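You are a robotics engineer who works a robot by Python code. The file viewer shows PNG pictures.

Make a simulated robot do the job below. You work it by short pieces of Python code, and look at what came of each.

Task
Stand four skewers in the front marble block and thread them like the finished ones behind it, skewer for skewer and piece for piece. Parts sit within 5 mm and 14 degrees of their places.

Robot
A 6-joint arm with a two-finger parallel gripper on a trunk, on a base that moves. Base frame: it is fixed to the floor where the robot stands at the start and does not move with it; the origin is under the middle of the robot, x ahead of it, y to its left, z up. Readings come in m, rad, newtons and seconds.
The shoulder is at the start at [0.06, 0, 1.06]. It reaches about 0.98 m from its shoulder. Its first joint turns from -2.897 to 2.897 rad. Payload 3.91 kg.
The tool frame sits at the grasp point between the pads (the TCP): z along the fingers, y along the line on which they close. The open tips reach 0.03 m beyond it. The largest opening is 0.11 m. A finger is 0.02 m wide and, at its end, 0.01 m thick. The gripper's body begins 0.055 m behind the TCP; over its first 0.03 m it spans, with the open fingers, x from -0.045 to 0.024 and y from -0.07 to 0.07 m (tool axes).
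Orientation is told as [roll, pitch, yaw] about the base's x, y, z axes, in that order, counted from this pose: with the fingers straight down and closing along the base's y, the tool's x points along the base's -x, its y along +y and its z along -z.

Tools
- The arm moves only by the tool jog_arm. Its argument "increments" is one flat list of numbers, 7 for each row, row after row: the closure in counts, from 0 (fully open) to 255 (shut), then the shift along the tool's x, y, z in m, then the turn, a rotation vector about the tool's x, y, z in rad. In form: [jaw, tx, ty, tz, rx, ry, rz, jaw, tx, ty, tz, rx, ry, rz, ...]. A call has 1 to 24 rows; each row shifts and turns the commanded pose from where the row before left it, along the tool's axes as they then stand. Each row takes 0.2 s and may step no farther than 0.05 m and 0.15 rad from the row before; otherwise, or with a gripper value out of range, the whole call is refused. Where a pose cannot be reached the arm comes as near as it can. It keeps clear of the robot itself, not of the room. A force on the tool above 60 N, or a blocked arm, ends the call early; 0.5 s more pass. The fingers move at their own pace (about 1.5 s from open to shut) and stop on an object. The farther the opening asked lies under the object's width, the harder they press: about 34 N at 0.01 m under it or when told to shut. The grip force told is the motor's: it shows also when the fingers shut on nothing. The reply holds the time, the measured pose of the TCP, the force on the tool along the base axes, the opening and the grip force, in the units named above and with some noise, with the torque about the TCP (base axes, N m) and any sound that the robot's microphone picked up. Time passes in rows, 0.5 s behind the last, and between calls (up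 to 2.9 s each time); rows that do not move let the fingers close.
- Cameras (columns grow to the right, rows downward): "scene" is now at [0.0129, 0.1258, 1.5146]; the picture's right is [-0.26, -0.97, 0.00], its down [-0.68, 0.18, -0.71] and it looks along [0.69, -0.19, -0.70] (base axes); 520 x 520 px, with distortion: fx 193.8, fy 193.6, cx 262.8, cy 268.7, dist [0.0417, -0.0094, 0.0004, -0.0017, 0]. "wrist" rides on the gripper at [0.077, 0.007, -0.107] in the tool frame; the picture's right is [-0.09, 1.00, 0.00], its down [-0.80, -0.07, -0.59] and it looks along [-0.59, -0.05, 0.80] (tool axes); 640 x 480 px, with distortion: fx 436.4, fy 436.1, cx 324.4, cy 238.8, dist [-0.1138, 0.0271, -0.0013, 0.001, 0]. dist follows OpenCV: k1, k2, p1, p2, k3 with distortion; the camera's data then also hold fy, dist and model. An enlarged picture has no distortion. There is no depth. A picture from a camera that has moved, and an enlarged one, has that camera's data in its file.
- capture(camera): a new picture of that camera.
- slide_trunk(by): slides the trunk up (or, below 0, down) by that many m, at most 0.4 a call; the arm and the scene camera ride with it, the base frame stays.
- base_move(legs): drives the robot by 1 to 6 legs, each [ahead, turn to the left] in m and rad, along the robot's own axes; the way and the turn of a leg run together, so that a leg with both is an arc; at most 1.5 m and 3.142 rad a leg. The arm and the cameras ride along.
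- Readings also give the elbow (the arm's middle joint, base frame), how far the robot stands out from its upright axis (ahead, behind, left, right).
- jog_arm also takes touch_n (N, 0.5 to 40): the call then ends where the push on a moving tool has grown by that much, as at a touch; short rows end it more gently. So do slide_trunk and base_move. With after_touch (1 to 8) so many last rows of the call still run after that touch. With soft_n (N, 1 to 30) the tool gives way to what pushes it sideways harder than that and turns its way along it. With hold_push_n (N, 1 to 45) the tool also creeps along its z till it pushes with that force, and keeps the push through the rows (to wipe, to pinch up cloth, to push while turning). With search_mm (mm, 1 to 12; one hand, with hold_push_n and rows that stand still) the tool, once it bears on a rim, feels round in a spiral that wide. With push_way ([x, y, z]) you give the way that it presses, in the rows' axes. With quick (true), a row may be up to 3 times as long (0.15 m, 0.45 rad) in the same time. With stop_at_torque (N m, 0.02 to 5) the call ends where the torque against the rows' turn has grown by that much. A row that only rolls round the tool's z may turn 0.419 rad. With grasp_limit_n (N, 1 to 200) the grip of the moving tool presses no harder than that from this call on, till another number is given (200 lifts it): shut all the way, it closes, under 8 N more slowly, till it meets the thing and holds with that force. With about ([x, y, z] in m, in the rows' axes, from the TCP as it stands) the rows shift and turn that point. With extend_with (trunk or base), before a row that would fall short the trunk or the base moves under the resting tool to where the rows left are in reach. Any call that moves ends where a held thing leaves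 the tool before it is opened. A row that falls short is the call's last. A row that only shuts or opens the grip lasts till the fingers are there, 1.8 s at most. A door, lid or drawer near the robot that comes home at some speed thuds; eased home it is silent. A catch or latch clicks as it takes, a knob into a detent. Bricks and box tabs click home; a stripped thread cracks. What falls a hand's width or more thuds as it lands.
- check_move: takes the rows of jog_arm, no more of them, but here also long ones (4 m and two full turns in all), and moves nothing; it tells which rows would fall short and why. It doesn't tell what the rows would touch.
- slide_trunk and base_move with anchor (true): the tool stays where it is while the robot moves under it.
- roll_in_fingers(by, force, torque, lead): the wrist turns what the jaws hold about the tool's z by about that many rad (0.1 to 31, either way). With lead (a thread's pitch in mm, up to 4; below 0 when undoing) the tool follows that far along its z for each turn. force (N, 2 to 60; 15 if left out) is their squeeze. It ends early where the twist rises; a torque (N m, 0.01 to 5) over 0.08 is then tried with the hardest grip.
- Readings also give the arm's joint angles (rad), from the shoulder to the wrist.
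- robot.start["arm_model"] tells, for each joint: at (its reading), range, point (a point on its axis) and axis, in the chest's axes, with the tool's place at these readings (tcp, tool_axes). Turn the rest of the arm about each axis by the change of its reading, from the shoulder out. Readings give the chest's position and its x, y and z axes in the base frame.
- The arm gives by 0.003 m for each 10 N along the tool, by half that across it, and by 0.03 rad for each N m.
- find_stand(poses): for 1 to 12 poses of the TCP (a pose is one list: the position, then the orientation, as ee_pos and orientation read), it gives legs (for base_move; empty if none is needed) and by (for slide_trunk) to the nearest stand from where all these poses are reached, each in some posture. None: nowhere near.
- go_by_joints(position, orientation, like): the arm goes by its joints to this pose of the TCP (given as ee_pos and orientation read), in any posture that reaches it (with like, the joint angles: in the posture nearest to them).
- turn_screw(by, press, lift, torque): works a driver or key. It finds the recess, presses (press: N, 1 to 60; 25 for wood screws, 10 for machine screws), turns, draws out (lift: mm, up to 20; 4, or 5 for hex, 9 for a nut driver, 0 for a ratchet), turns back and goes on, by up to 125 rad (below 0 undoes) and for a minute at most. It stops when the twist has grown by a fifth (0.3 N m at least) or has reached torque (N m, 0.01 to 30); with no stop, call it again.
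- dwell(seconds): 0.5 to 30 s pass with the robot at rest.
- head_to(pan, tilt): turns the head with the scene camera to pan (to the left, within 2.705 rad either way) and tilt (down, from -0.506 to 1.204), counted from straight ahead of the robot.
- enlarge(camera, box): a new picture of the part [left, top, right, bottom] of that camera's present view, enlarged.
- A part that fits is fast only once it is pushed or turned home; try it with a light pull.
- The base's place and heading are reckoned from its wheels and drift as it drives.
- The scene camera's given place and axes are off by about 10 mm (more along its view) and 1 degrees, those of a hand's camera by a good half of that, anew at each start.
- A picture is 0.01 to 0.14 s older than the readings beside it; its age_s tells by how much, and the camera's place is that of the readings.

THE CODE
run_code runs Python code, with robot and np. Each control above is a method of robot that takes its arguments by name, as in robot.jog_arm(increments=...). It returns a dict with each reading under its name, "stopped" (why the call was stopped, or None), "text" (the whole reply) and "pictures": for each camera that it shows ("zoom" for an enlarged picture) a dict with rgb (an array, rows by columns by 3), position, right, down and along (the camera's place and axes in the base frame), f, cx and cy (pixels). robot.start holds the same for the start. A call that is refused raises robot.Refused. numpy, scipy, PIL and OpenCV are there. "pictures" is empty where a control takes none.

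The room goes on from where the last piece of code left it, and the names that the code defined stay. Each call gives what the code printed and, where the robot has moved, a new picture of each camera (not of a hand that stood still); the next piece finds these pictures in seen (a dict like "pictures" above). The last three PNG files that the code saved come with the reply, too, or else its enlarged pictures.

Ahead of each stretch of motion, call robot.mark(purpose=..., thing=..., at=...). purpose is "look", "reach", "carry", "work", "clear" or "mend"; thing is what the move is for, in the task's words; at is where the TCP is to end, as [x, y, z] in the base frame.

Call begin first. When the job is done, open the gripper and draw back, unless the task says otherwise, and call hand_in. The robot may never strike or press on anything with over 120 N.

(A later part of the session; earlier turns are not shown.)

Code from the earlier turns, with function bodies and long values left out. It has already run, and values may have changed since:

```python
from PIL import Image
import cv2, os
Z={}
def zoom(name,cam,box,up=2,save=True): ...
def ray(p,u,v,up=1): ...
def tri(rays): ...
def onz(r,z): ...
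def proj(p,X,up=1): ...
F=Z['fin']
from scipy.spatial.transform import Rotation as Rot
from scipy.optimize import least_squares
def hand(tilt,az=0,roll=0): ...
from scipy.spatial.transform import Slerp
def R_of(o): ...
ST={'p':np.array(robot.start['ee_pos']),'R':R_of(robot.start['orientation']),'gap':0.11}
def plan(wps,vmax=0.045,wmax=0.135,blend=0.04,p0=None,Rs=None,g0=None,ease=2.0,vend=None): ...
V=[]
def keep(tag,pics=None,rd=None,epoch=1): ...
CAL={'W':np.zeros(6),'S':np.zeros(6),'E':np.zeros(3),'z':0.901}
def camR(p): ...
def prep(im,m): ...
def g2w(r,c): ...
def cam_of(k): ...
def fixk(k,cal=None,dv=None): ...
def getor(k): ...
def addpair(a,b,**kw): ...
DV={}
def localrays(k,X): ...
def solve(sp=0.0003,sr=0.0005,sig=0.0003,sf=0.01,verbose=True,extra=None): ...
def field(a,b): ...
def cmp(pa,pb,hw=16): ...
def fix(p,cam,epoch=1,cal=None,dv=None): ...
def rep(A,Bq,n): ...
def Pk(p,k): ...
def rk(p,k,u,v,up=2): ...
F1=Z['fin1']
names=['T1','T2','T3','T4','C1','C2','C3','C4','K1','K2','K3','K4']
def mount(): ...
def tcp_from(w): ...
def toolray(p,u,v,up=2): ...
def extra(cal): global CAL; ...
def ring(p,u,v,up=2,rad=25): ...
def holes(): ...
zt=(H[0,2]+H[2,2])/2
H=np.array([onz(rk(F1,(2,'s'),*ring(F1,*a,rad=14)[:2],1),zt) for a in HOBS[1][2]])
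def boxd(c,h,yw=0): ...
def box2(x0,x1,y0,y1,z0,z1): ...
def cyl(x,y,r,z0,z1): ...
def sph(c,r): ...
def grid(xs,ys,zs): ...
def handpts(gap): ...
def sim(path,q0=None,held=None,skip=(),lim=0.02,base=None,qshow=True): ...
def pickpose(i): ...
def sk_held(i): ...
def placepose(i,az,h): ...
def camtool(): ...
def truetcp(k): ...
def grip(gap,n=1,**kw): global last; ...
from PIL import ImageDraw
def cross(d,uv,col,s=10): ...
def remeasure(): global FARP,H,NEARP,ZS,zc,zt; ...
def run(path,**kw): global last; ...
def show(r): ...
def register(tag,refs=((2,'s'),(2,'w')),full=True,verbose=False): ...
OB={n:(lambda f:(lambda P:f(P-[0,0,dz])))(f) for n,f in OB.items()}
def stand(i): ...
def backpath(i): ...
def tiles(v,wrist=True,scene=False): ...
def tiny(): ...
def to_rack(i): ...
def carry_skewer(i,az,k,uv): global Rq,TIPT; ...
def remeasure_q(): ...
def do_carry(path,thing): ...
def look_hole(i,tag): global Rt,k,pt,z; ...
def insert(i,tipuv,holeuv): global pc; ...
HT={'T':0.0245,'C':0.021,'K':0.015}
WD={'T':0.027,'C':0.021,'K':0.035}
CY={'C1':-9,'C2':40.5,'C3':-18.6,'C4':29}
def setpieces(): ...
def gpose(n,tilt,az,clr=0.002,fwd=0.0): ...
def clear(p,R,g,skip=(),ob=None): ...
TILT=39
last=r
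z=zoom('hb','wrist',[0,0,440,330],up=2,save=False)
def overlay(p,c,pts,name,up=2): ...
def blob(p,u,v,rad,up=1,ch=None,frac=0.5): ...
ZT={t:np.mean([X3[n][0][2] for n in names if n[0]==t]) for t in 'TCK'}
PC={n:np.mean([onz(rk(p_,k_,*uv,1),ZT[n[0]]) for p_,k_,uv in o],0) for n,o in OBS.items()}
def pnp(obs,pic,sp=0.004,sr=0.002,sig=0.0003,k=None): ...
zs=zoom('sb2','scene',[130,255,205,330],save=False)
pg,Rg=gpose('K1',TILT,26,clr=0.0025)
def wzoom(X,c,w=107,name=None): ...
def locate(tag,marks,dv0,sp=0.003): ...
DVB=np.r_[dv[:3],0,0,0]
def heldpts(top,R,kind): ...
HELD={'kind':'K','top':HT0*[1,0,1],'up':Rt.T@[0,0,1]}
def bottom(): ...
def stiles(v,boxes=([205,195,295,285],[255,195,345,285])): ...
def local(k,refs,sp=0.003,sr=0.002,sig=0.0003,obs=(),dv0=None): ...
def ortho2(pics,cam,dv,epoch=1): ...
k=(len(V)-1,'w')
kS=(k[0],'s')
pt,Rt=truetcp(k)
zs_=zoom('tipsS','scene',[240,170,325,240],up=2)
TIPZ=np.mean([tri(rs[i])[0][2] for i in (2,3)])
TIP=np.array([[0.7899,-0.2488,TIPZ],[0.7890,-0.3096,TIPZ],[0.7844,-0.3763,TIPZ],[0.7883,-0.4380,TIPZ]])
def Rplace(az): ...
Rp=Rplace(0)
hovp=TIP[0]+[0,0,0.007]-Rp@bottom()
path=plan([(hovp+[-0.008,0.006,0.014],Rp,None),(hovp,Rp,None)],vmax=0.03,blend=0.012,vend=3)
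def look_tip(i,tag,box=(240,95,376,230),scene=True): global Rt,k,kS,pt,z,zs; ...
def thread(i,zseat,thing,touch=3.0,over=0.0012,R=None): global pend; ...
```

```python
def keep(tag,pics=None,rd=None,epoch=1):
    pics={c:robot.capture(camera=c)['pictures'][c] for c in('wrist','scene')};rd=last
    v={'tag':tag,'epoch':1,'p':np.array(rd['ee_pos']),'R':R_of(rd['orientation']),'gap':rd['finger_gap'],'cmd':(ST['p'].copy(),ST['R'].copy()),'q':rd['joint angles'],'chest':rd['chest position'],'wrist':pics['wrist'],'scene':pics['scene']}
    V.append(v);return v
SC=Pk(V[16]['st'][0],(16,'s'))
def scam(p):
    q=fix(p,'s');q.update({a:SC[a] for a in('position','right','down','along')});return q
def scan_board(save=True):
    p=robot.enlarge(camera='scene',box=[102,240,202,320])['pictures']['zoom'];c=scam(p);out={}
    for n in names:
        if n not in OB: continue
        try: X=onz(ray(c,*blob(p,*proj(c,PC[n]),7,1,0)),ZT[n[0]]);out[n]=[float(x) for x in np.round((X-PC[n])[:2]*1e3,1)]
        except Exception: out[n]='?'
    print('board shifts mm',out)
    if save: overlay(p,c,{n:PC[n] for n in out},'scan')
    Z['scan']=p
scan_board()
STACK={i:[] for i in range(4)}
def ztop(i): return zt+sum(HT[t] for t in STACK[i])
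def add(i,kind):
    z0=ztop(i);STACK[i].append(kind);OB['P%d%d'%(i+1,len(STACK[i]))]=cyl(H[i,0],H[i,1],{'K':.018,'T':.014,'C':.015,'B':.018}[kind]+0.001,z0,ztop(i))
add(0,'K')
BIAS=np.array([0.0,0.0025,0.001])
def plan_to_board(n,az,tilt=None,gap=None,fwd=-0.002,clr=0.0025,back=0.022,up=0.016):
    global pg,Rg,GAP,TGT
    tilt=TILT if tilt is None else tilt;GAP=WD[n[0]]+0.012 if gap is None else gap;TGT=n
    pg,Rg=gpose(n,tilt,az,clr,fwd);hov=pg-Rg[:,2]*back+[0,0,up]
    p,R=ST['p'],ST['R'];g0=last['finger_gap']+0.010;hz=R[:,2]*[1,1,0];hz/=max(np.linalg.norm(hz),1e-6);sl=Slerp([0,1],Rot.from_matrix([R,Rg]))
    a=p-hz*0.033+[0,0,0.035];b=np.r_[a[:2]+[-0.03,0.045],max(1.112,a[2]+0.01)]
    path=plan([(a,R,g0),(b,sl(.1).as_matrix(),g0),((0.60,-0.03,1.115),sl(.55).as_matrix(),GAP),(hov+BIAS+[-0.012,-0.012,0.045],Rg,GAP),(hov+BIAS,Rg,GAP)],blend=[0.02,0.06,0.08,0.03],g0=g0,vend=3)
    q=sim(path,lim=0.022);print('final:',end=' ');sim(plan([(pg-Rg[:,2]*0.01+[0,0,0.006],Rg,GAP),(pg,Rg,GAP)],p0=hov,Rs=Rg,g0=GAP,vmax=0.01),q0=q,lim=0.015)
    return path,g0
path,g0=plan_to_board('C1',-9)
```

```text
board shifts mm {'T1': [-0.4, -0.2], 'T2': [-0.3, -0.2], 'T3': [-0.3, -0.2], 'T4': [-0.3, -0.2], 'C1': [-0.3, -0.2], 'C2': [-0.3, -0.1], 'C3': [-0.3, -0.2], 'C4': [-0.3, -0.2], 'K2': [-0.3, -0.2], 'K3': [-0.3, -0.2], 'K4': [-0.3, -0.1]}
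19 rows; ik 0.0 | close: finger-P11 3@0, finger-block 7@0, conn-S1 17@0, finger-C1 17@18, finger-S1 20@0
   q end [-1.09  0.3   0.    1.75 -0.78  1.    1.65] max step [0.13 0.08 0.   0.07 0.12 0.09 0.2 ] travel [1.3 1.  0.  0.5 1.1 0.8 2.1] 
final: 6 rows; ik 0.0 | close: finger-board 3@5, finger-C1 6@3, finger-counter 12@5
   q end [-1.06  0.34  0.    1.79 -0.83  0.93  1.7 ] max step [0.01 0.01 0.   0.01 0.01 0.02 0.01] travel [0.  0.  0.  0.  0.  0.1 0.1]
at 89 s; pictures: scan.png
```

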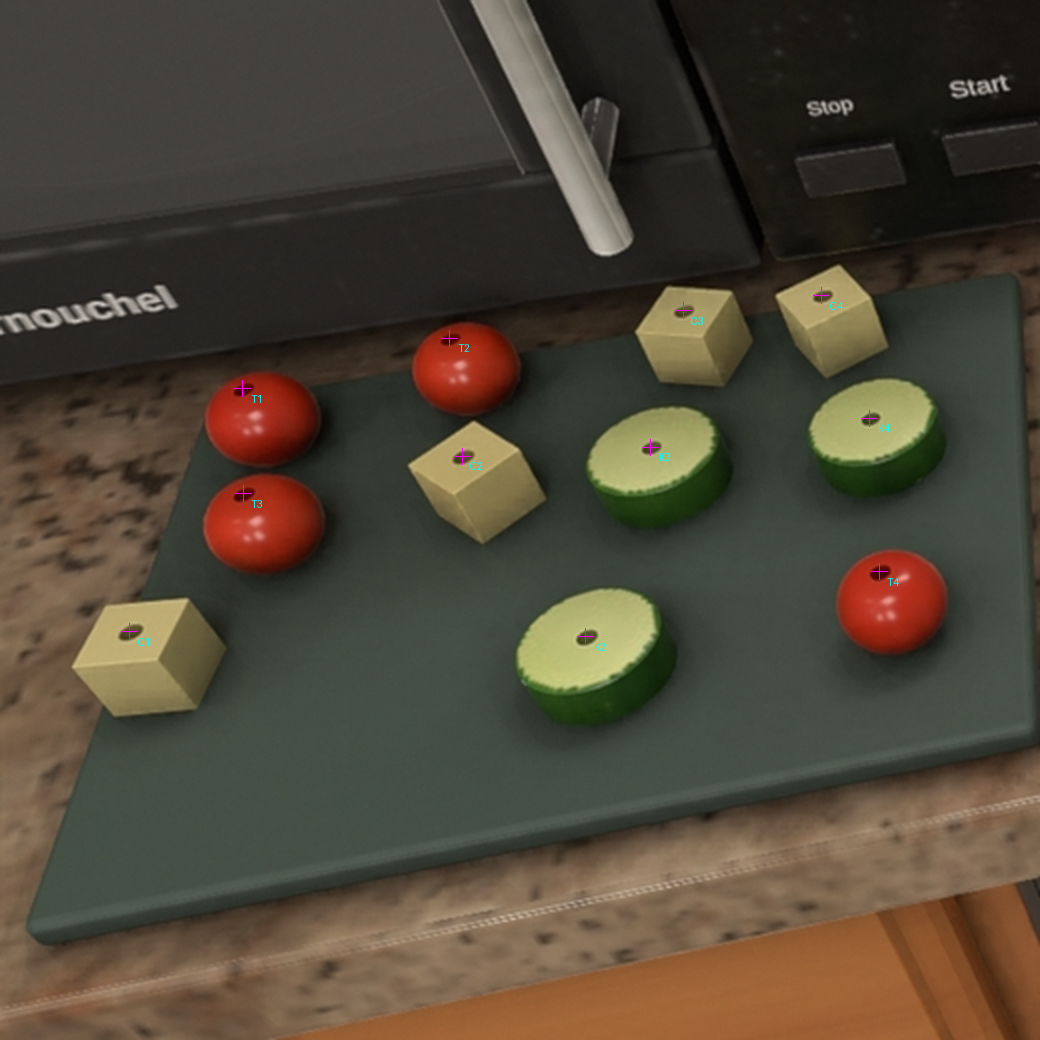

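```python
c=scam(Z['scan'])
def cyaw(pts):
    P=np.array([onz(ray(c,*a,2),ZT['C']) for a in pts]);d=np.roll(P,-1,0)-P;a=np.arctan2(d[:,1],d[:,0]);return round(np.degrees(np.angle(np.exp(4j*a).mean())/4),1),np.linalg.norm(d,axis=1).round(4)
for n,pts in {'C1':[(104,604),(189,598),(159,660),(73,666)],'C2':[(473,421),(518,448),(453,497),(408,467)],'C3':[(667,286),(733,289),(703,335),(636,332)],'C4':[(839,264),(869,296),(806,328),(775,296)]}.items():
    print(n,cyaw(pts));CY[n]=cyaw(pts)[0]
THING={'K':'cucumber slice','C':'cheese cube','T':'tomato','B':'broccoli floret'}
def go_board(path,g0):
    robot.mark(purpose='clear',thing=THING[HELD['kind']],at=list(path[3][0]))
    grip(g0)
    robot.mark(purpose='reach',thing=THING[TGT[0]],at=list(pg+BIAS))
    return run(path)
path,g0=plan_to_board('C1',CY['C1'])
r=go_board(path,g0)
```

```text
C1 (np.float64(-8.7), array([0.0213, 0.0209, 0.021 , 0.0208]))
C2 (np.float64(43.2), array([0.0203, 0.0214, 0.0208, 0.021 ]))
C3 (np.float64(-20.5), array([0.0206, 0.0208, 0.0204, 0.0208]))
C4 (np.float64(27.9), array([0.0201, 0.0206, 0.0199, 0.0211]))
19 rows; ik 0.0 | close: finger-P11 3@0, finger-block 7@0, conn-S1 17@0, finger-C1 17@18, finger-S1 20@0
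   q end [-1.09  0.3   0.    1.75 -0.79  1.    1.65] max step [0.13 0.08 0.   0.07 0.12 0.09 0.2 ] travel [1.3 1.  0.  0.5 1.1 0.8 2.1] 
final: 6 rows; ik 0.0 | close: finger-board 3@5, finger-C1 6@5, finger-counter 12@5
   q end [-1.06  0.34  0.    1.79 -0.83  0.92  1.7 ] max step [0.01 0.01 0.   0.01 0.01 0.02 0.01] travel [0.  0.  0.  0.  0.  0.1 0.1] 
t 90.0 pos [ 0.7798 -0.2498  0.9685] err mm [ 1.7  2.4 -0.8] rot [-1.4 -2.  -0.4] F [-1.1, -0.3, 0.7] gap 0.0439 0.0 q [0.169, 0.232, 0.0, 1.894, 0.309, 0.361, -0.421] chest z 0.9111 stop None
    ['mean force: [-0.51, 0.29, 1.49]']
t 94.3 pos [0.5544 0.2532 0.986 ] err mm [-0.4 -0.1  0.1] rot [-2.5 -1.   9. ] F [0.5, -0.4, 0.7] gap 0.0326 0.0 q [-1.094, 0.297, 0.0, 1.752, -0.787, 0.998, 1.642] chest z 0.9111 stop None
at 94 s; pictures: scene, wrist
```

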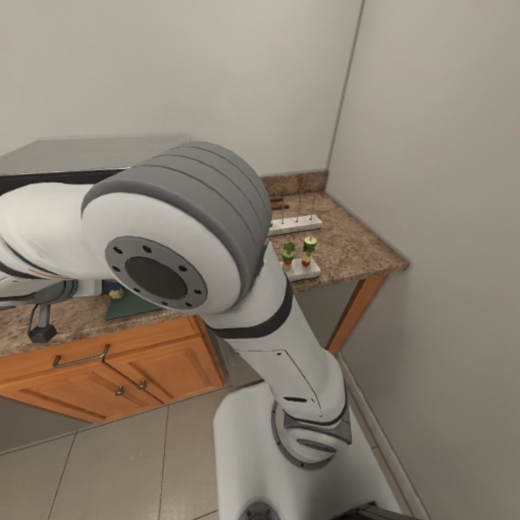

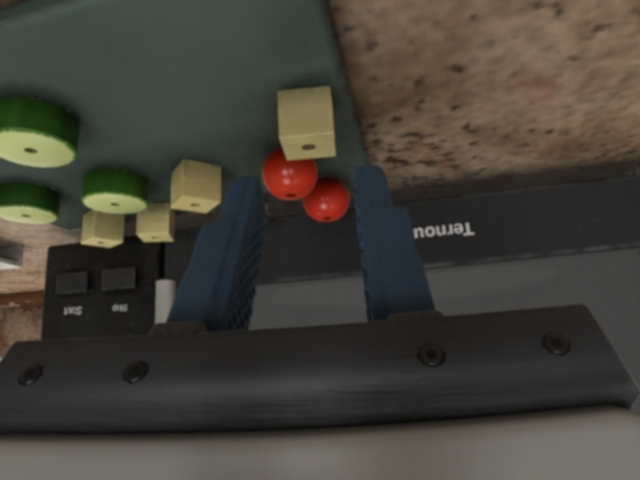

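```python
def cone(p,c,X,r0):
    """ray through the middle of a red ball's outline, and its half angle"""
    im=p['rgb'].astype('f4');m=((im[...,0]>1.7*im[...,1])&(im[...,0]>1.7*im[...,2])&(im[...,0]>25)).astype('u1')
    m=cv2.morphologyEx(m,cv2.MORPH_CLOSE,np.ones((5,5)));cs,_=cv2.findContours(m,cv2.RETR_EXTERNAL,cv2.CHAIN_APPROX_NONE);P=np.vstack([x[:,0] for x in cs]).astype(float)
    h,w=m.shape;P=P[(P[:,0]>2)&(P[:,0]<w-3)&(P[:,1]>2)&(P[:,1]<h-3)]
    D=np.c_[(P[:,0]-c['cx'])/c['f'],(P[:,1]-c['cy'])/c['f'],np.ones(len(P))];D/=np.linalg.norm(D,axis=1,keepdims=True)
    q=(X-c['position'])@camR(c);x=np.array([q[0]/q[2],q[1]/q[2],r0/np.linalg.norm(q)])
    def f(x): d=np.r_[x[:2],1];return np.arccos(D@d/np.linalg.norm(d))-x[2]
    for s in (0.01,0.003,0.001): x=least_squares(f,x,loss='cauchy',f_scale=s).x
    return (c['cx']+c['f']*x[0],c['cy']+c['f']*x[1]),x[2],(abs(f(x))<0.002).mean()
def locate(tag,ns,sp=0.002,dv0=None):
    dv0=DVB if dv0 is None else dv0
    v=keep(tag);v['wt']=[v['wrist']];k=(len(V)-1,'w');c=fix(v['wrist'],'w',1,CAL,dv0);ob=[];ims=[];nm=[]
    for n in ns:
        X=PC[n]-[0,0,TC] if n[0]=='T' else PC[n];u=proj(c,X)
        if not(5<u[0]<635 and 5<u[1]<330): continue
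        p=wzoom(X,c,120);cp=fix(p,'w',1,CAL,dv0);uv=proj(cp,X)
        try:
            if n[0]=='T': b,al,fr=cone(p,cp,X,0.013);print(n,'r mm',round(np.sin(al)*np.linalg.norm(X-cp['position'])*1e3,2),round(fr,2))
            else: b=blob(p,*uv,55,1,0,0.6)
        except Exception as ex: print(n,'no blob',ex);continue
        ob.append((p,b,X));nm.append(n);im=Image.fromarray(p['rgb']);d=ImageDraw.Draw(im);cross(d,b,'cyan',14);cross(d,uv,'magenta',6);d.text((5,5),n,fill='white');ims.append(np.array(im.resize((400,300))))
    dv,e=pnp(ob,'w',sp,dv0=dv0);DV[k]=dv
    while len(ims)%3: ims.append(np.zeros_like(ims[0]))
    Image.fromarray(np.vstack([np.hstack(ims[i:i+3]) for i in range(0,len(ims),3)])).save('loc.png')
    pt,Rt=truetcp(k);print(k,'dv',np.round(dv*1e3,2),dict(zip(nm,[float(x) for x in e])),'true-cmd',np.round((pt-ST['p'])*1e3,2),np.round(Rot.from_matrix(Rt@ST['R'].T).as_rotvec()*1e3,1))
    return k,pt,Rt
def pnp(obs,pic,sp=0.004,sr=0.002,sig=0.0003,dv0=np.zeros(6)):
    def res(dv):
        out=[]
        for p_,uv,X in obs:
            o,d=ray(fix(p_,pic,1,CAL,dv),*uv);e=(X-o)-d*((X-o)@d);out.append(e/sig)
        return np.r_[np.concatenate(out),(dv-dv0)/([sp]*3+[sr]*3)]
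    s=least_squares(res,dv0,x_scale=1e-3,loss='soft_l1');s=least_squares(res,s.x,x_scale=1e-3,loss='cauchy',f_scale=1.5);e=np.linalg.norm(res(s.x)[:-6].reshape(-1,3),axis=1)*sig*1e3
    return s.x,np.round(e,2)
TC=0.012;DVB=np.array([0.0007,-0.003,0.001,0,0,0])
k,pt,Rt=locate('hovC1',['C1','C2','K3','K2','T3','T2'])
```

```text
T3 r mm 13.69 0.47
T2 r mm 17.21 0.76
(17, 'w') dv [-0.07 -1.9  -0.29  0.03  0.08  0.  ] {'C1': 0.05, 'C2': 0.13, 'K3': 0.03, 'K2': 0.05, 'T3': 0.17, 'T2': 38.14} true-cmd [ 0.01 -2.56  0.27] [-3.8 -1.7  6.7]
at 94 s; pictures: loc.png
```

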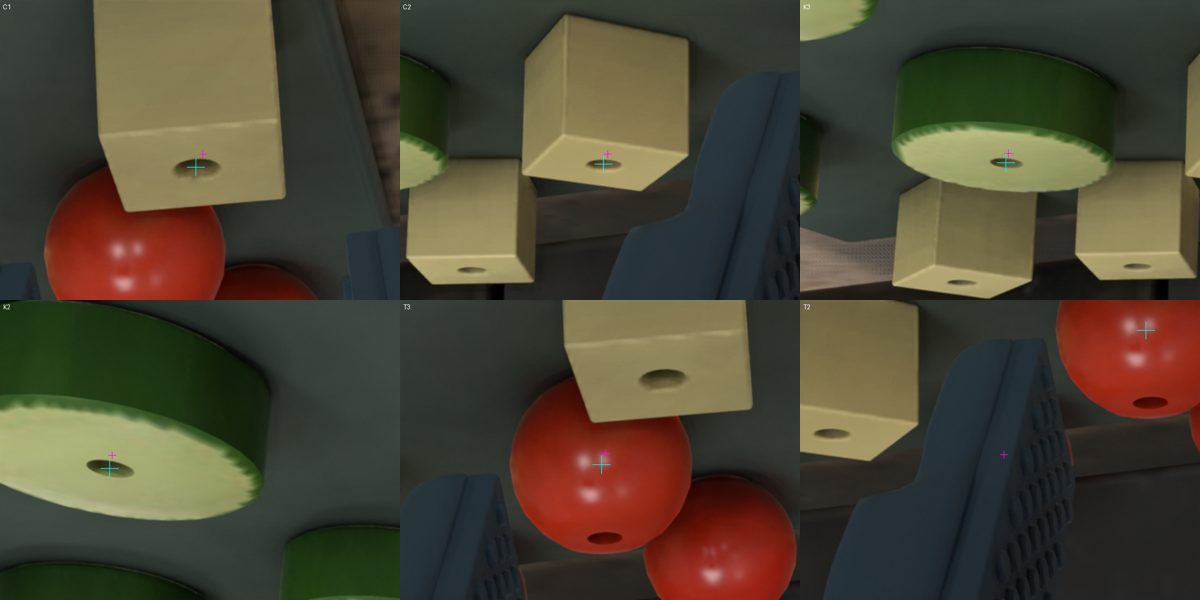

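```python
def approach(ns):
    global k,pt,Rt
    ST['p'],ST['R']=pt.copy(),Rt.copy()
    r=run(plan([(pg-Rg[:,2]*0.01+[0,0,0.006],Rg,GAP),(pg,Rg,GAP)],vmax=0.012,blend=0.01,ease=1.5,vend=2))
    k,pt,Rt=locate('at'+TGT,ns,dv0=DV[k]*[1,1,1,0,0,0]);top=Rt.T@(PC[TGT]-pt);print('hole top in tool mm',top*1e3)
    return top
BIAS2=np.array([0.0007,-0.0022,0.0015])
def Rplace(az):
    u=HELD['up'];R=hand(np.degrees(np.arctan2(-u[0],-u[2])),az);u=R@u;return Rot.from_rotvec(np.cross(u,[0,0,1])).as_matrix()@R
def plan_carry(i,az,top,first=None,h=0.013):
    global HELD,Rp,hovp
    HELD={'kind':TGT[0],'top':top*[1,0,1],'up':Rt.T@[0,0,1]};OB.pop(TGT,None)
    ST['p'],ST['R']=pt.copy(),Rt.copy();p,R=pt,Rt
    Rp=Rplace(az);hovp=TIP[i]+[0,0,h]-Rp@bottom()+BIAS2;sl=Slerp([0,1],Rot.from_matrix([R,Rp]))
    wp=[(p+x,R,0) for x in (first or [[-0.008,0,0.06]])]
    wp+=[((0.595,min(0.0,p[1]-0.05),1.122),sl(.45).as_matrix(),0),(hovp+[-0.045,0.04,0.024],sl(.9).as_matrix(),0),(hovp+[0,0,0.012],Rp,0),(hovp,Rp,0)]
    path=plan(wp,blend=[0.012]*(len(wp)-5)+[0.03,0.08,0.05,0.012],g0=0.0,vend=4)
    sim([(a,b,WD[TGT[0]]) for a,b,_ in path],held=heldpts(HELD['top'],Rt,TGT[0]),lim=0.02)
    return path
def go_carry(path,i):
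    robot.mark(purpose='reach',thing=THING[TGT[0]],at=list(ST['p']+BIAS))
    r=grip(0.0,grasp_limit_n=12)
    assert abs(r['finger_gap']-WD[TGT[0]])<0.005
    robot.mark(purpose='carry',thing=THING[TGT[0]],at=list(hovp))
    return run(path)
top=approach(['C1','C2','K3','K2'])
assert abs(top[1])<0.0015
path=plan_carry(0,-4.5,top)
r=go_carry(path,0)
```

```text
t 95.6 pos [0.5692 0.2515 0.9523] err mm [0.7 2.8 0.5] rot [-3.   6.2 -2.3] F [0.6, -0.2, -0.8] gap 0.0326 0.0 q [-1.066, 0.346, 0.0, 1.78, -0.815, 0.934, 1.689] chest z 0.9111 stop None
(18, 'w') dv [ 0.13 -2.53  0.9   0.   -0.08 -0.03] {'C1': 0.15, 'C2': 0.61, 'K3': 0.22} true-cmd [-0.77  0.08 -0.35] [-2.4  7.7 -0.2]
hole top in tool mm [-4.1697  0.0759 17.0398]
18 rows; ik 0.0 | close: held-board 11@0, held-S1 12@17, finger-board 13@0, finger-S1 16@17, held-T3 20@0
   q end [ 0.15  0.14  0.    1.66  0.07  0.67 -0.12] max step [0.13 0.09 0.   0.06 0.1  0.06 0.17] travel [1.2 0.9 0.  0.6 0.9 0.4 1.8] 
t 97.2 pos [0.5689 0.2515 0.9525] err mm [1.1 2.7 1. ] rot [ 9.5 -3.1 -0.9] F [-0.5, 0.1, 0.2] gap 0.0203 10.6 q [-1.066, 0.344, 0.0, 1.784, -0.819, 0.927, 1.698] chest z 0.9111 stop None
    ['mean force: [-0.16, -0.3, 0.26]']
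t 101.2 pos [ 0.7752 -0.2488  1.0939] err mm [-1.6  1.1 -1.3] rot [ 3.8 -6.9  0.2] F [-0.1, -0.3, -0.9] gap 0.0203 9.8 q [0.147, 0.127, 0.0, 1.677, 0.075, 0.66, -0.117] chest z 0.9111 stop None
at 101 s; pictures: scene, wrist, loc.png
```

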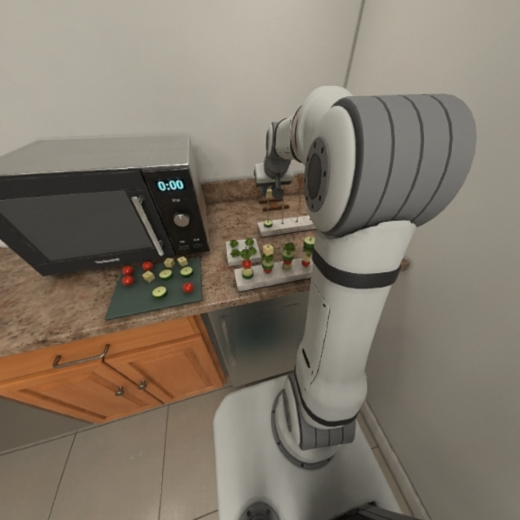

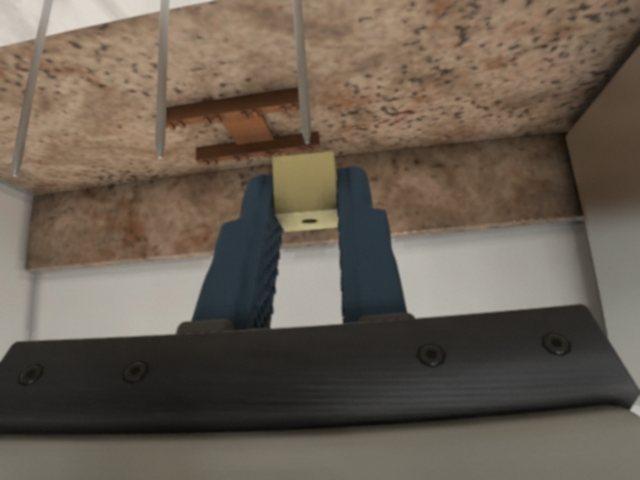

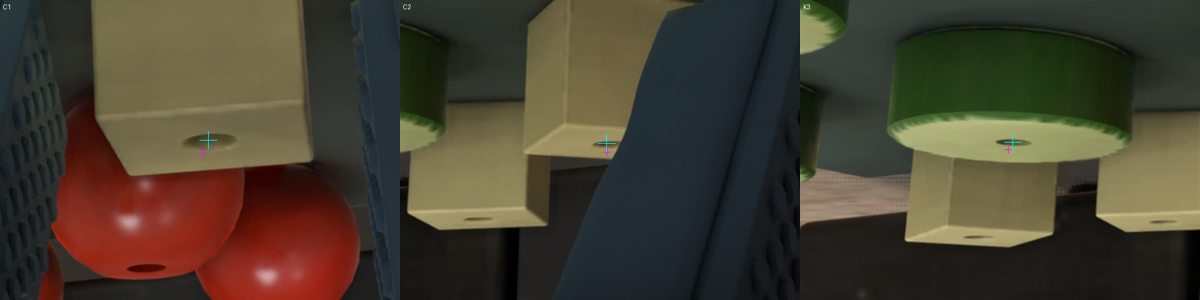

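```python
def look_tip(i,tag,box=(225,75,385,245)):
    global k,kS,z,zs,pt,Rt
    v=keep(tag);tiles(v);k=(len(V)-1,'w');kS=(k[0],'s')
    local(k,[(2,'s'),(2,'w'),(16,'w')])
    pt,Rt=truetcp(k);print('true-cmd',(pt-ST['p'])*1e3,Rot.from_matrix(Rt@ST['R'].T).as_rotvec()*1e3)
    z=zoom(tag,'wrist',list(box),up=2,save=False);c=Pk(z,k)
    pts={'tip':TIP[i],'top':pt+Rt@HELD['top'],'bot':pt+Rt@bottom()}
    overlay(z,c,pts,tag);print({n:proj(c,X,2).round(0) for n,X in pts.items()},'bot-tip mm',(pts['bot']-TIP[i])*1e3)
    stiles(v,([205,195,295,285],));local(kS,[(15,'s')],sp=0.001,sr=0.001)
    u,w=proj(fix(v['scene'],'s'),TIP[i]);zs=zoom(tag+'s','scene',[int(u-18),int(w-22),int(u+18),int(w+14)],save=False);overlay(zs,Pk(zs,kS),pts,tag+'s')
    print({n:proj(Pk(zs,kS),X,2).round(0) for n,X in pts.items()})
look_tip(0,'hS1b')
```

```text
(19, 'w') 748 pts med 0.03 dv [ 0.25 -1.03 -1.15  1.52  0.54 -2.16] sd [0.14 0.16 0.2  0.25 0.55 0.3 ]
true-cmd [-2.6468 -0.2611 -2.2494] [ 3.0531 -5.6858 -0.7284]
hS1b 2.76 times; it has an f, cx and cy of its own 1206.1 375.3 462.5 (480, 640, 3)
{'tip': array([684., 357.]), 'top': array([670., 828.]), 'bot': array([654., 520.])} bot-tip mm [-1.7673 -2.3744 12.3265]
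(19, 's') 398 pts med 0.02 dv [-0.07  0.17  0.48 -0.04 -0.32  0.4 ] sd [0.17 0.24 0.3  0.31 0.3  0.21]
hS1bs 14.50 times; it has an f, cx and cy of its own 2809.6 212.9 1337.0 (520, 520, 3)
{'tip': array([563., 670.]), 'top': array([591., 409.]), 'bot': array([587., 578.])}
at 101 s; pictures: hS1b.png, hS1bs.png
```

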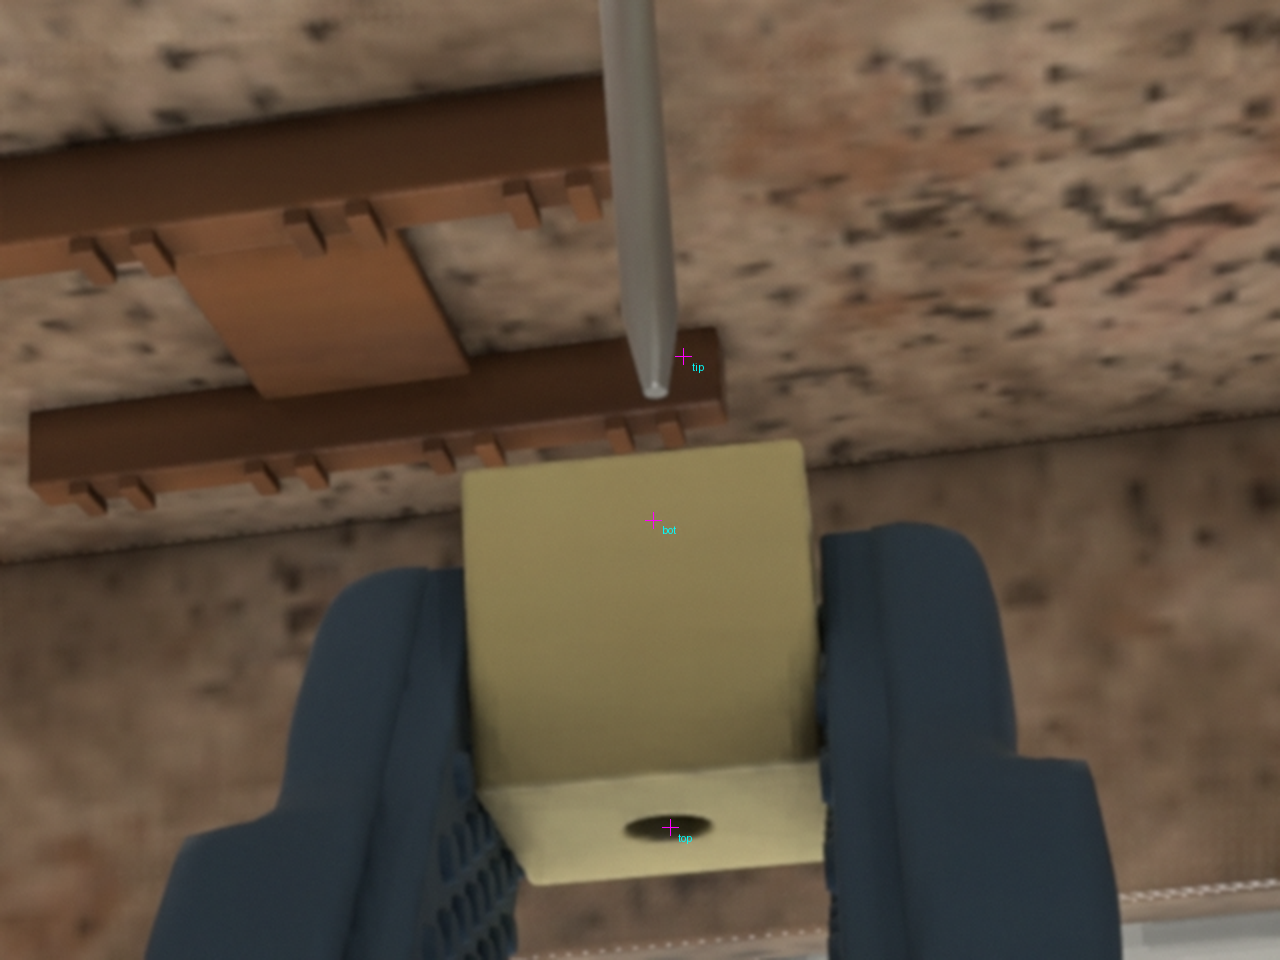

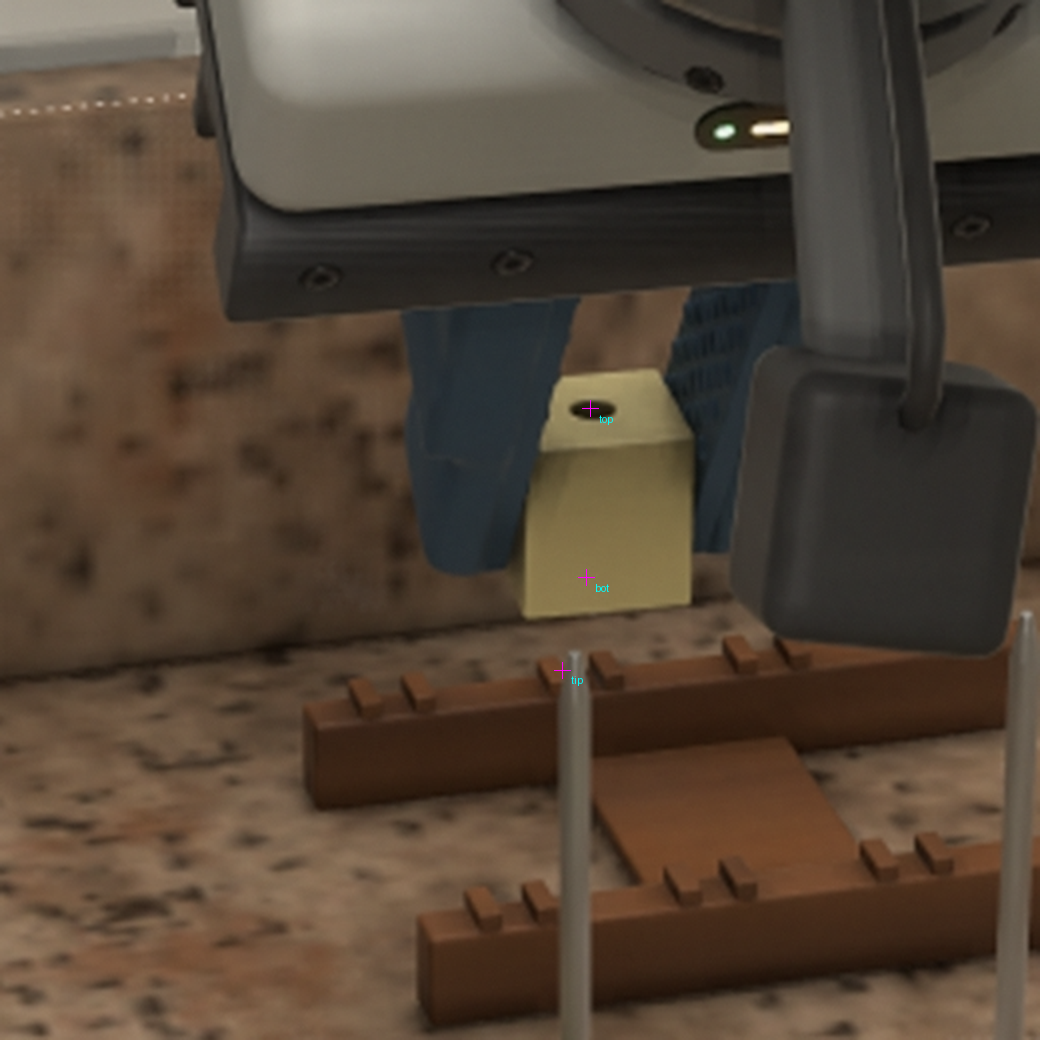

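```python
def tri_prior(rays,sig,X0,s0):
    A=np.diag(1/np.square(s0));b=A@X0
    for (o,d),s in zip(rays,sig): M=(np.eye(3)-np.outer(d,d))/s**2;A=A+M;b=b+M@o
    X=np.linalg.solve(A,b);return X,np.round([np.linalg.norm(np.cross(X-o,d))*1e3 for o,d in rays],2)
def measure(i,tipw,tips,topw,tops):
    rs=[rk(z,k,*tipw)]+([rk(zs,kS,*tips)] if tips else [])
    X,e=tri_prior(rs,[1e-4,1.5e-4],np.r_[H[i,:2],TIPZ-0.0001],[.01,.01,.00015]);TIP[i]=X;print('tip',X,e,'lean',(X-H[i])[:2]*1e3)
    rs=[rk(z,k,*topw)]+([rk(zs,kS,*tops)] if tops else [])
    X,e=tri_prior(rs,[1e-4,1.5e-4],pt+Rt@HELD['top'],[.0008]*3);t=Rt.T@(X-pt);print('top in tool',t*1e3,e,'was',HELD['top']*1e3);HELD['top']=t
    print('bot-tip mm',(pt+Rt@bottom()-TIP[i])*1e3)
def settle(i,tag,h=0.003):
    global k,pt,Rt
    ST['p'],ST['R']=pt.copy(),Rt.copy();tg=TIP[i]+[0,0,h]-Rt@bottom()
    r=run(plan([(tg+[0,0,0.004],Rt,None),(tg,Rt,None)],vmax=0.005,blend=0.003,ease=1.5))
    v=keep(tag);tiles(v);k=(len(V)-1,'w');local(k,[(2,'s'),(2,'w'),(16,'w')]);pt,Rt=truetcp(k)
    off=pt+Rt@bottom()-TIP[i];print('bot-tip mm',off*1e3);return off
def thread(i,thing,touch=3.0,over=0.0012,zseat=None):
    global pend
    zseat=ztop(i) if zseat is None else zseat
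    ST['p'],ST['R']=pt.copy(),Rt.copy();R=Rt
    b=R@bottom();t=TIP[i];ax=np.array([H[i,0],H[i,1],0]);h=(pt+b-t)[2]
    wp=[(t+[0,0,min(0.003,h*0.4)]-b,R,None),(t-[0,0,0.007]-b,R,None)]
    if zseat<t[2]-0.045: wp.append((ax+[0,0,t[2]-0.035]-b,R,None))
    pend=ax+[0,0,zseat]-b;wp.append((pend-[0,0,over],R,None))
    path=plan(wp,vmax=0.0075,blend=0.002,ease=3,vend=3)
    sim([(a,c,last['finger_gap']) for a,c,_ in path[::3]+[path[-1]]],lim=0.014,qshow=False)
    robot.mark(purpose='work',thing=thing,at=list(pend))
    r=run(path,touch_n=touch);print('above seat mm',(ST['p']-pend)*1e3,(np.array(r['ee_pos'])-pend)*1e3)
    return r
measure(0,(655,391),(575,654),(668,828),(593,409))
off=settle(0,'sS1b')
if np.linalg.norm(off[:2])<0.0015: r=thread(0,'cheese cube')
tiny()
```

```text
tip [ 0.7943 -0.2516  1.0489] [0.05 0.1 ] lean [4.5244 0.6788]
top in tool [-3.9855 -0.1443 16.7804] [0.03 0.08] was [-4.1697  0.     17.0398]
bot-tip mm [-6.4534  0.3459 12.4974]
t 102.2 pos [ 0.7815 -0.249   1.085 ] err mm [0.9 1.5 1.5] rot [ 0.8 -1.2  0.9] F [0.3, -0.5, -0.3] gap 0.0203 10.2 q [0.145, 0.147, 0.0, 1.679, 0.075, 0.641, -0.117] chest z 0.9111 stop None
(20, 'w') 747 pts med 0.02 dv [-1.75 -1.89  0.2  -2.91 -0.93 -0.67] sd [0.13 0.15 0.19 0.24 0.55 0.29]
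bot-tip mm [-0.2013  0.5394  3.6948]
7 rows; ik 0.0 | close: finger-P11 1@6, finger-S1 7@1, conn-S1 13@6
t 106.8 pos [ 0.7772 -0.25    0.9871] err mm [1.1 1.1 1.4] rot [ 1.3 -2.   1. ] F [0.4, 0.0, -0.1] gap 0.0203 10.0 q [0.148, 0.206, 0.0, 1.878, 0.127, 0.382, -0.178] chest z 0.9111 stop None
above seat mm [ 0.   0.  -1.2] [1.1348 1.139  0.2334]
at 107 s; pictures: scene, wrist, t.png
```

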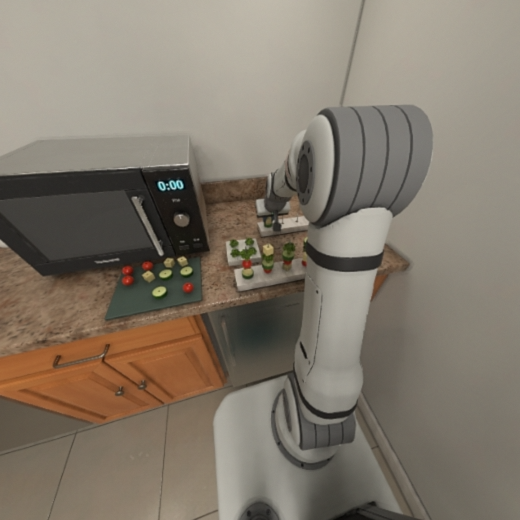

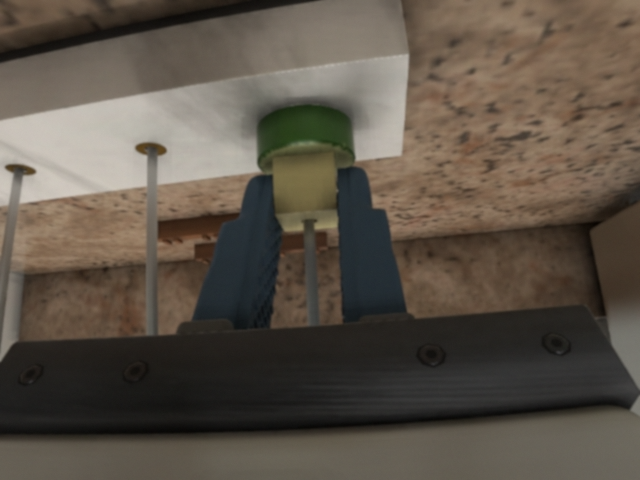

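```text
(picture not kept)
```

```python
add(0,'C');WD['T']=0.0274
scan_board(False)
path,g0=plan_to_board('T4',0)
r=go_board(path,g0)
k,pt,Rt=locate('hovT4',['T4','K4','K3','C4','K2'])
```

```text
board shifts mm {'T1': [-0.3, -0.2], 'T2': [-0.3, -0.2], 'T3': [-0.3, -0.2], 'T4': [-0.3, -0.2], 'C2': [-0.3, -0.1], 'C3': [-0.3, -0.2], 'C4': [-0.3, -0.2], 'K2': [-0.3, -0.2], 'K3': [-0.3, -0.2], 'K4': [-0.3, -0.2]}
15 rows; ik 0.0 | close: finger-P12 -1@0, finger-P11 9@0, finger-S1 13@0, finger-T4 19@14
   q end [-0.87 -0.17  0.    2.3  -0.83  0.7   1.43] max step [0.13 0.07 0.   0.07 0.1  0.09 0.18] travel [1.  0.6 0.  0.5 1.  0.5 1.6] 
final: 6 rows; ik 0.0 | close: finger-board 3@5, finger-T4 6@3, finger-counter 12@5
   q end [-0.83 -0.1   0.    2.35 -0.94  0.61  1.54] max step [0.01 0.02 0.   0.01 0.03 0.02 0.03] travel [0.  0.1 0.  0.  0.1 0.1 0.1] 
t 107.4 pos [ 0.7772 -0.2501  0.987 ] err mm [1.1 1.  1.3] rot [ 1.3 -2.   1. ] F [-0.1, -0.9, 0.5] gap 0.0305 0.1 q [0.148, 0.206, 0.0, 1.878, 0.127, 0.382, -0.178] chest z 0.9111 stop None
    ['mean force: [-0.08, -0.2, 0.05]']
t 110.9 pos [0.5216 0.0622 0.9873] err mm [1.7 0.3 1.4] rot [ 5.5  3.7 -3.6] F [0.4, -0.6, 0.0] gap 0.0392 0.1 q [-0.869, -0.166, 0.0, 2.297, -0.822, 0.707, 1.429] chest z 0.9111 stop None
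T4 r mm 13.67 1.0
(21, 'w') dv [ 0.08 -1.23 -0.05  0.02 -0.32 -0.22] {'T4': 0.13, 'K4': 0.06, 'K3': 0.09, 'C4': 2.77, 'K2': 0.01} true-cmd [ 1.98 -1.88  1.03] [ 5.6  1.9 -3.8]
at 111 s; pictures: scene, wrist, loc.png
```

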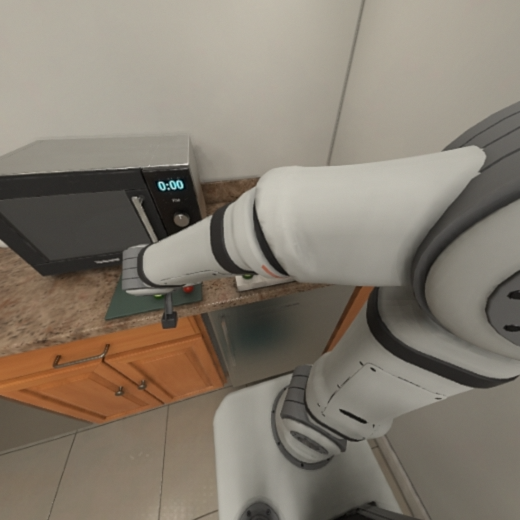

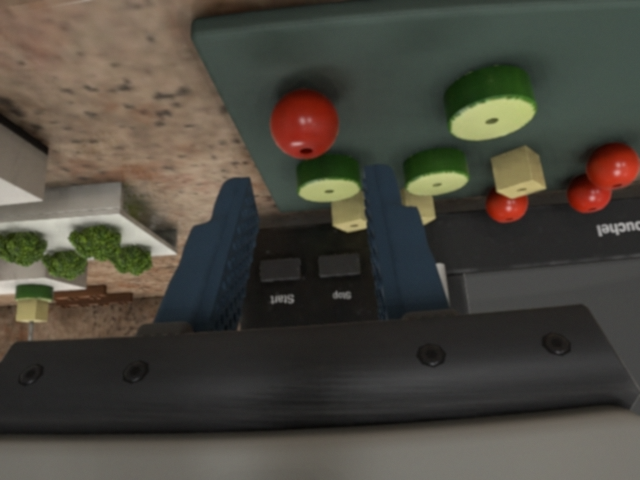

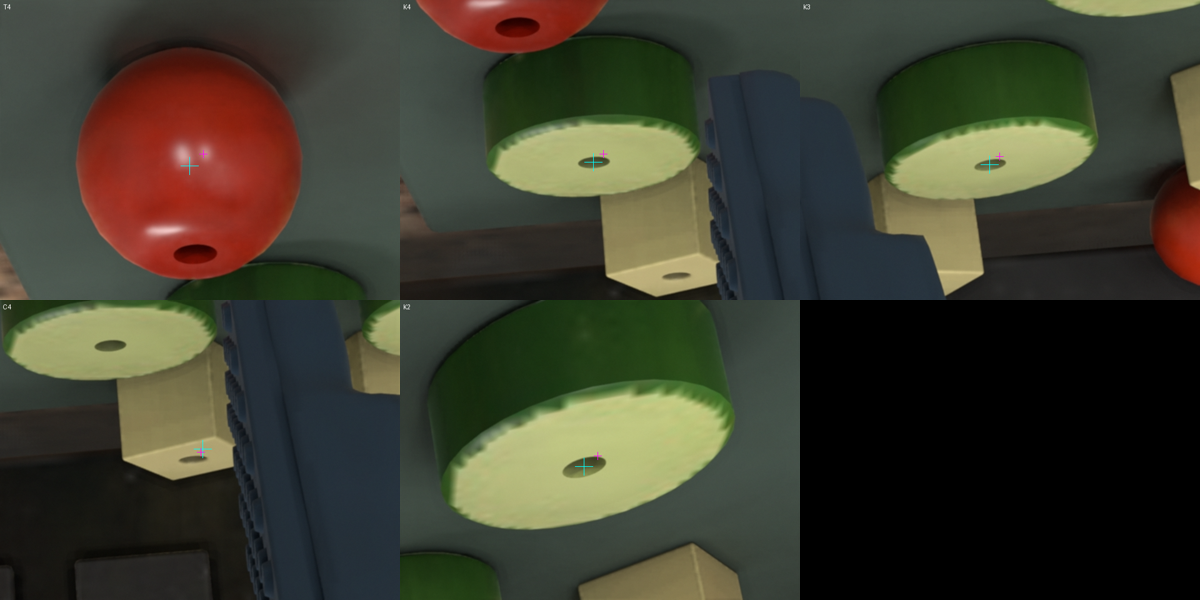

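```python
top=approach(['T4','K4','K3','K2'])
assert abs(top[1])<0.001
zpre=zoom('Tpre','wrist',[240,128,376,240],save=False)
BIAS2=np.array([0.002,-0.0015,0.002])
TIP[0]=np.r_[H[0,:2],TIPZ]
path=plan_carry(0,2,top)
r=go_carry(path,0)
```

```text
t 112.4 pos [0.5341 0.0621 0.9522] err mm [0.4 2.7 0.4] rot [-4.6 -3.3  4.2] F [0.0, -0.1, 0.9] gap 0.0392 0.0 q [-0.843, -0.094, 0.0, 2.34, -0.942, 0.62, 1.545] chest z 0.9111 stop None
T4 r mm 13.54 0.71
(22, 'w') dv [ 0.99 -2.36  0.53 -0.41 -0.11 -0.3 ] {'T4': 0.09, 'K4': 0.06, 'K3': 0.08, 'K2': 0.07} true-cmd [ 0.15 -0.13  0.33] [-3.8 -2.5  4.1]
hole top in tool mm [-4.9244  0.1031 14.4832]
Tpre 4.23 times; it has an f, cx and cy of its own 1847.6 390.6 474.5 (480, 640, 3)
15 rows; ik 0.0 | close: held-board 11@0, held-S1 13@14, finger-board 14@0, finger-S1 19@14
   q end [ 0.19  0.15  0.    1.65  0.22  0.69 -0.36] max step [0.13 0.07 0.   0.08 0.11 0.07 0.19] travel [1.  0.5 0.  0.7 1.2 0.3 1.9] 
t 113.8 pos [0.5343 0.0625 0.9523] err mm [0.4 3.2 0.2] rot [-0.9 -0.8  0.1] F [0.3, 0.7, 0.1] gap 0.0253 9.3 q [-0.843, -0.094, 0.0, 2.339, -0.941, 0.621, 1.545] chest z 0.9111 stop None
    ['mean force: [0.2, 0.2, 0.1]']
t 117.2 pos [ 0.7789 -0.2511  1.0956] err mm [ 0.1  3.1 -0.8] rot [-2.5  2.1 -5. ] F [0.5, -0.3, 0.5] gap 0.0253 10.1 q [0.18, 0.14, 0.0, 1.656, 0.208, 0.686, -0.335] chest z 0.9111 stop None
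at 117 s; pictures: scene, wrist, loc.png
```

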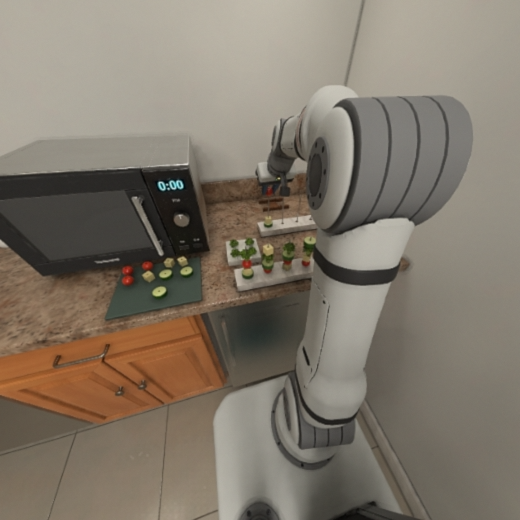

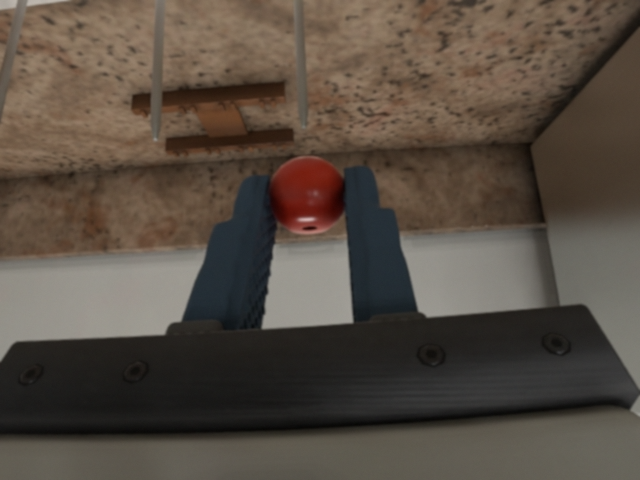

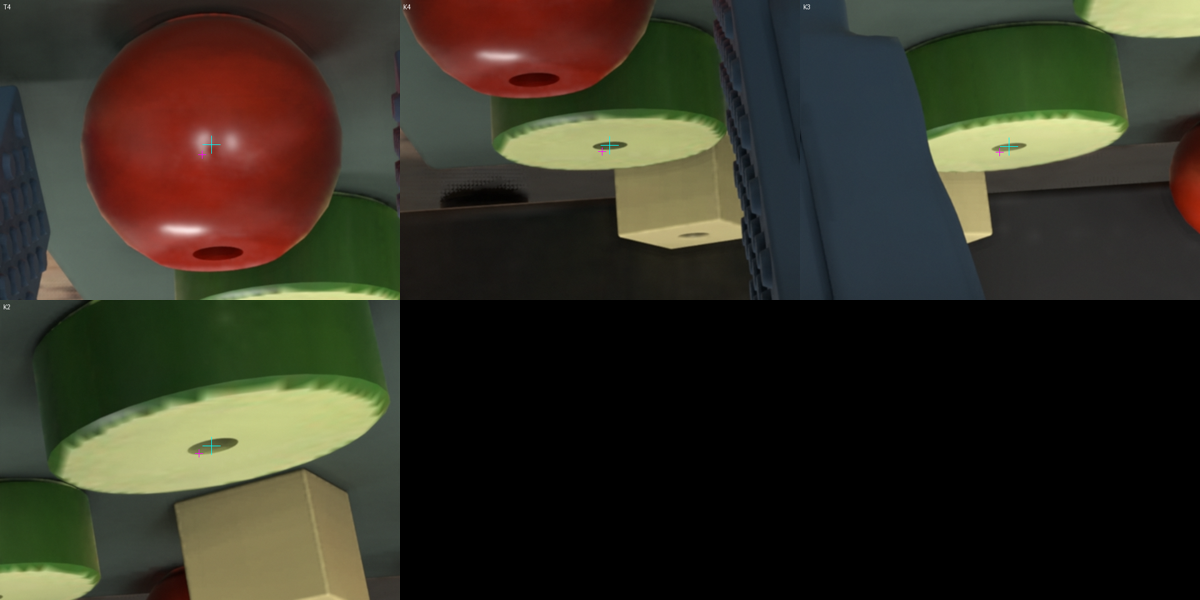

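```python
zpost=zoom('Tpost','wrist',[240,128,376,240],save=False)
Image.fromarray(np.hstack([zpre['rgb'],zpost['rgb']])).save('cmp.png')
look_tip(0,'hS1c')
```

```text
Tpost 4.23 times; it has an f, cx and cy of its own 1847.6 390.6 474.5 (480, 640, 3)
(23, 'w') 751 pts med 0.03 dv [-0.99 -0.23 -0.84 -0.51  1.12  0.1 ] sd [0.13 0.17 0.2  0.26 0.56 0.31]
true-cmd [-1.7044  1.2123 -0.8346] [-2.5985  3.227  -4.8412]
hS1c 2.76 times; it has an f, cx and cy of its own 1206.1 375.3 462.5 (480, 640, 3)
{'tip': array([647., 302.]), 'top': array([671., 861.]), 'bot': array([651., 501.])} bot-tip mm [ 0.1925 -0.4346 14.1228]
(23, 's') 384 pts med 0.02 dv [-0.16  0.34  0.54 -0.08 -0.31  0.38] sd [0.17 0.23 0.3  0.3  0.29 0.2 ]
hS1cs 14.50 times; it has an f, cx and cy of its own 2809.6 198.8 1337.0 (520, 520, 3)
{'tip': array([562., 667.]), 'top': array([570., 359.]), 'bot': array([567., 556.])}
at 117 s; pictures: cmp.png, hS1c.png, hS1cs.png
```

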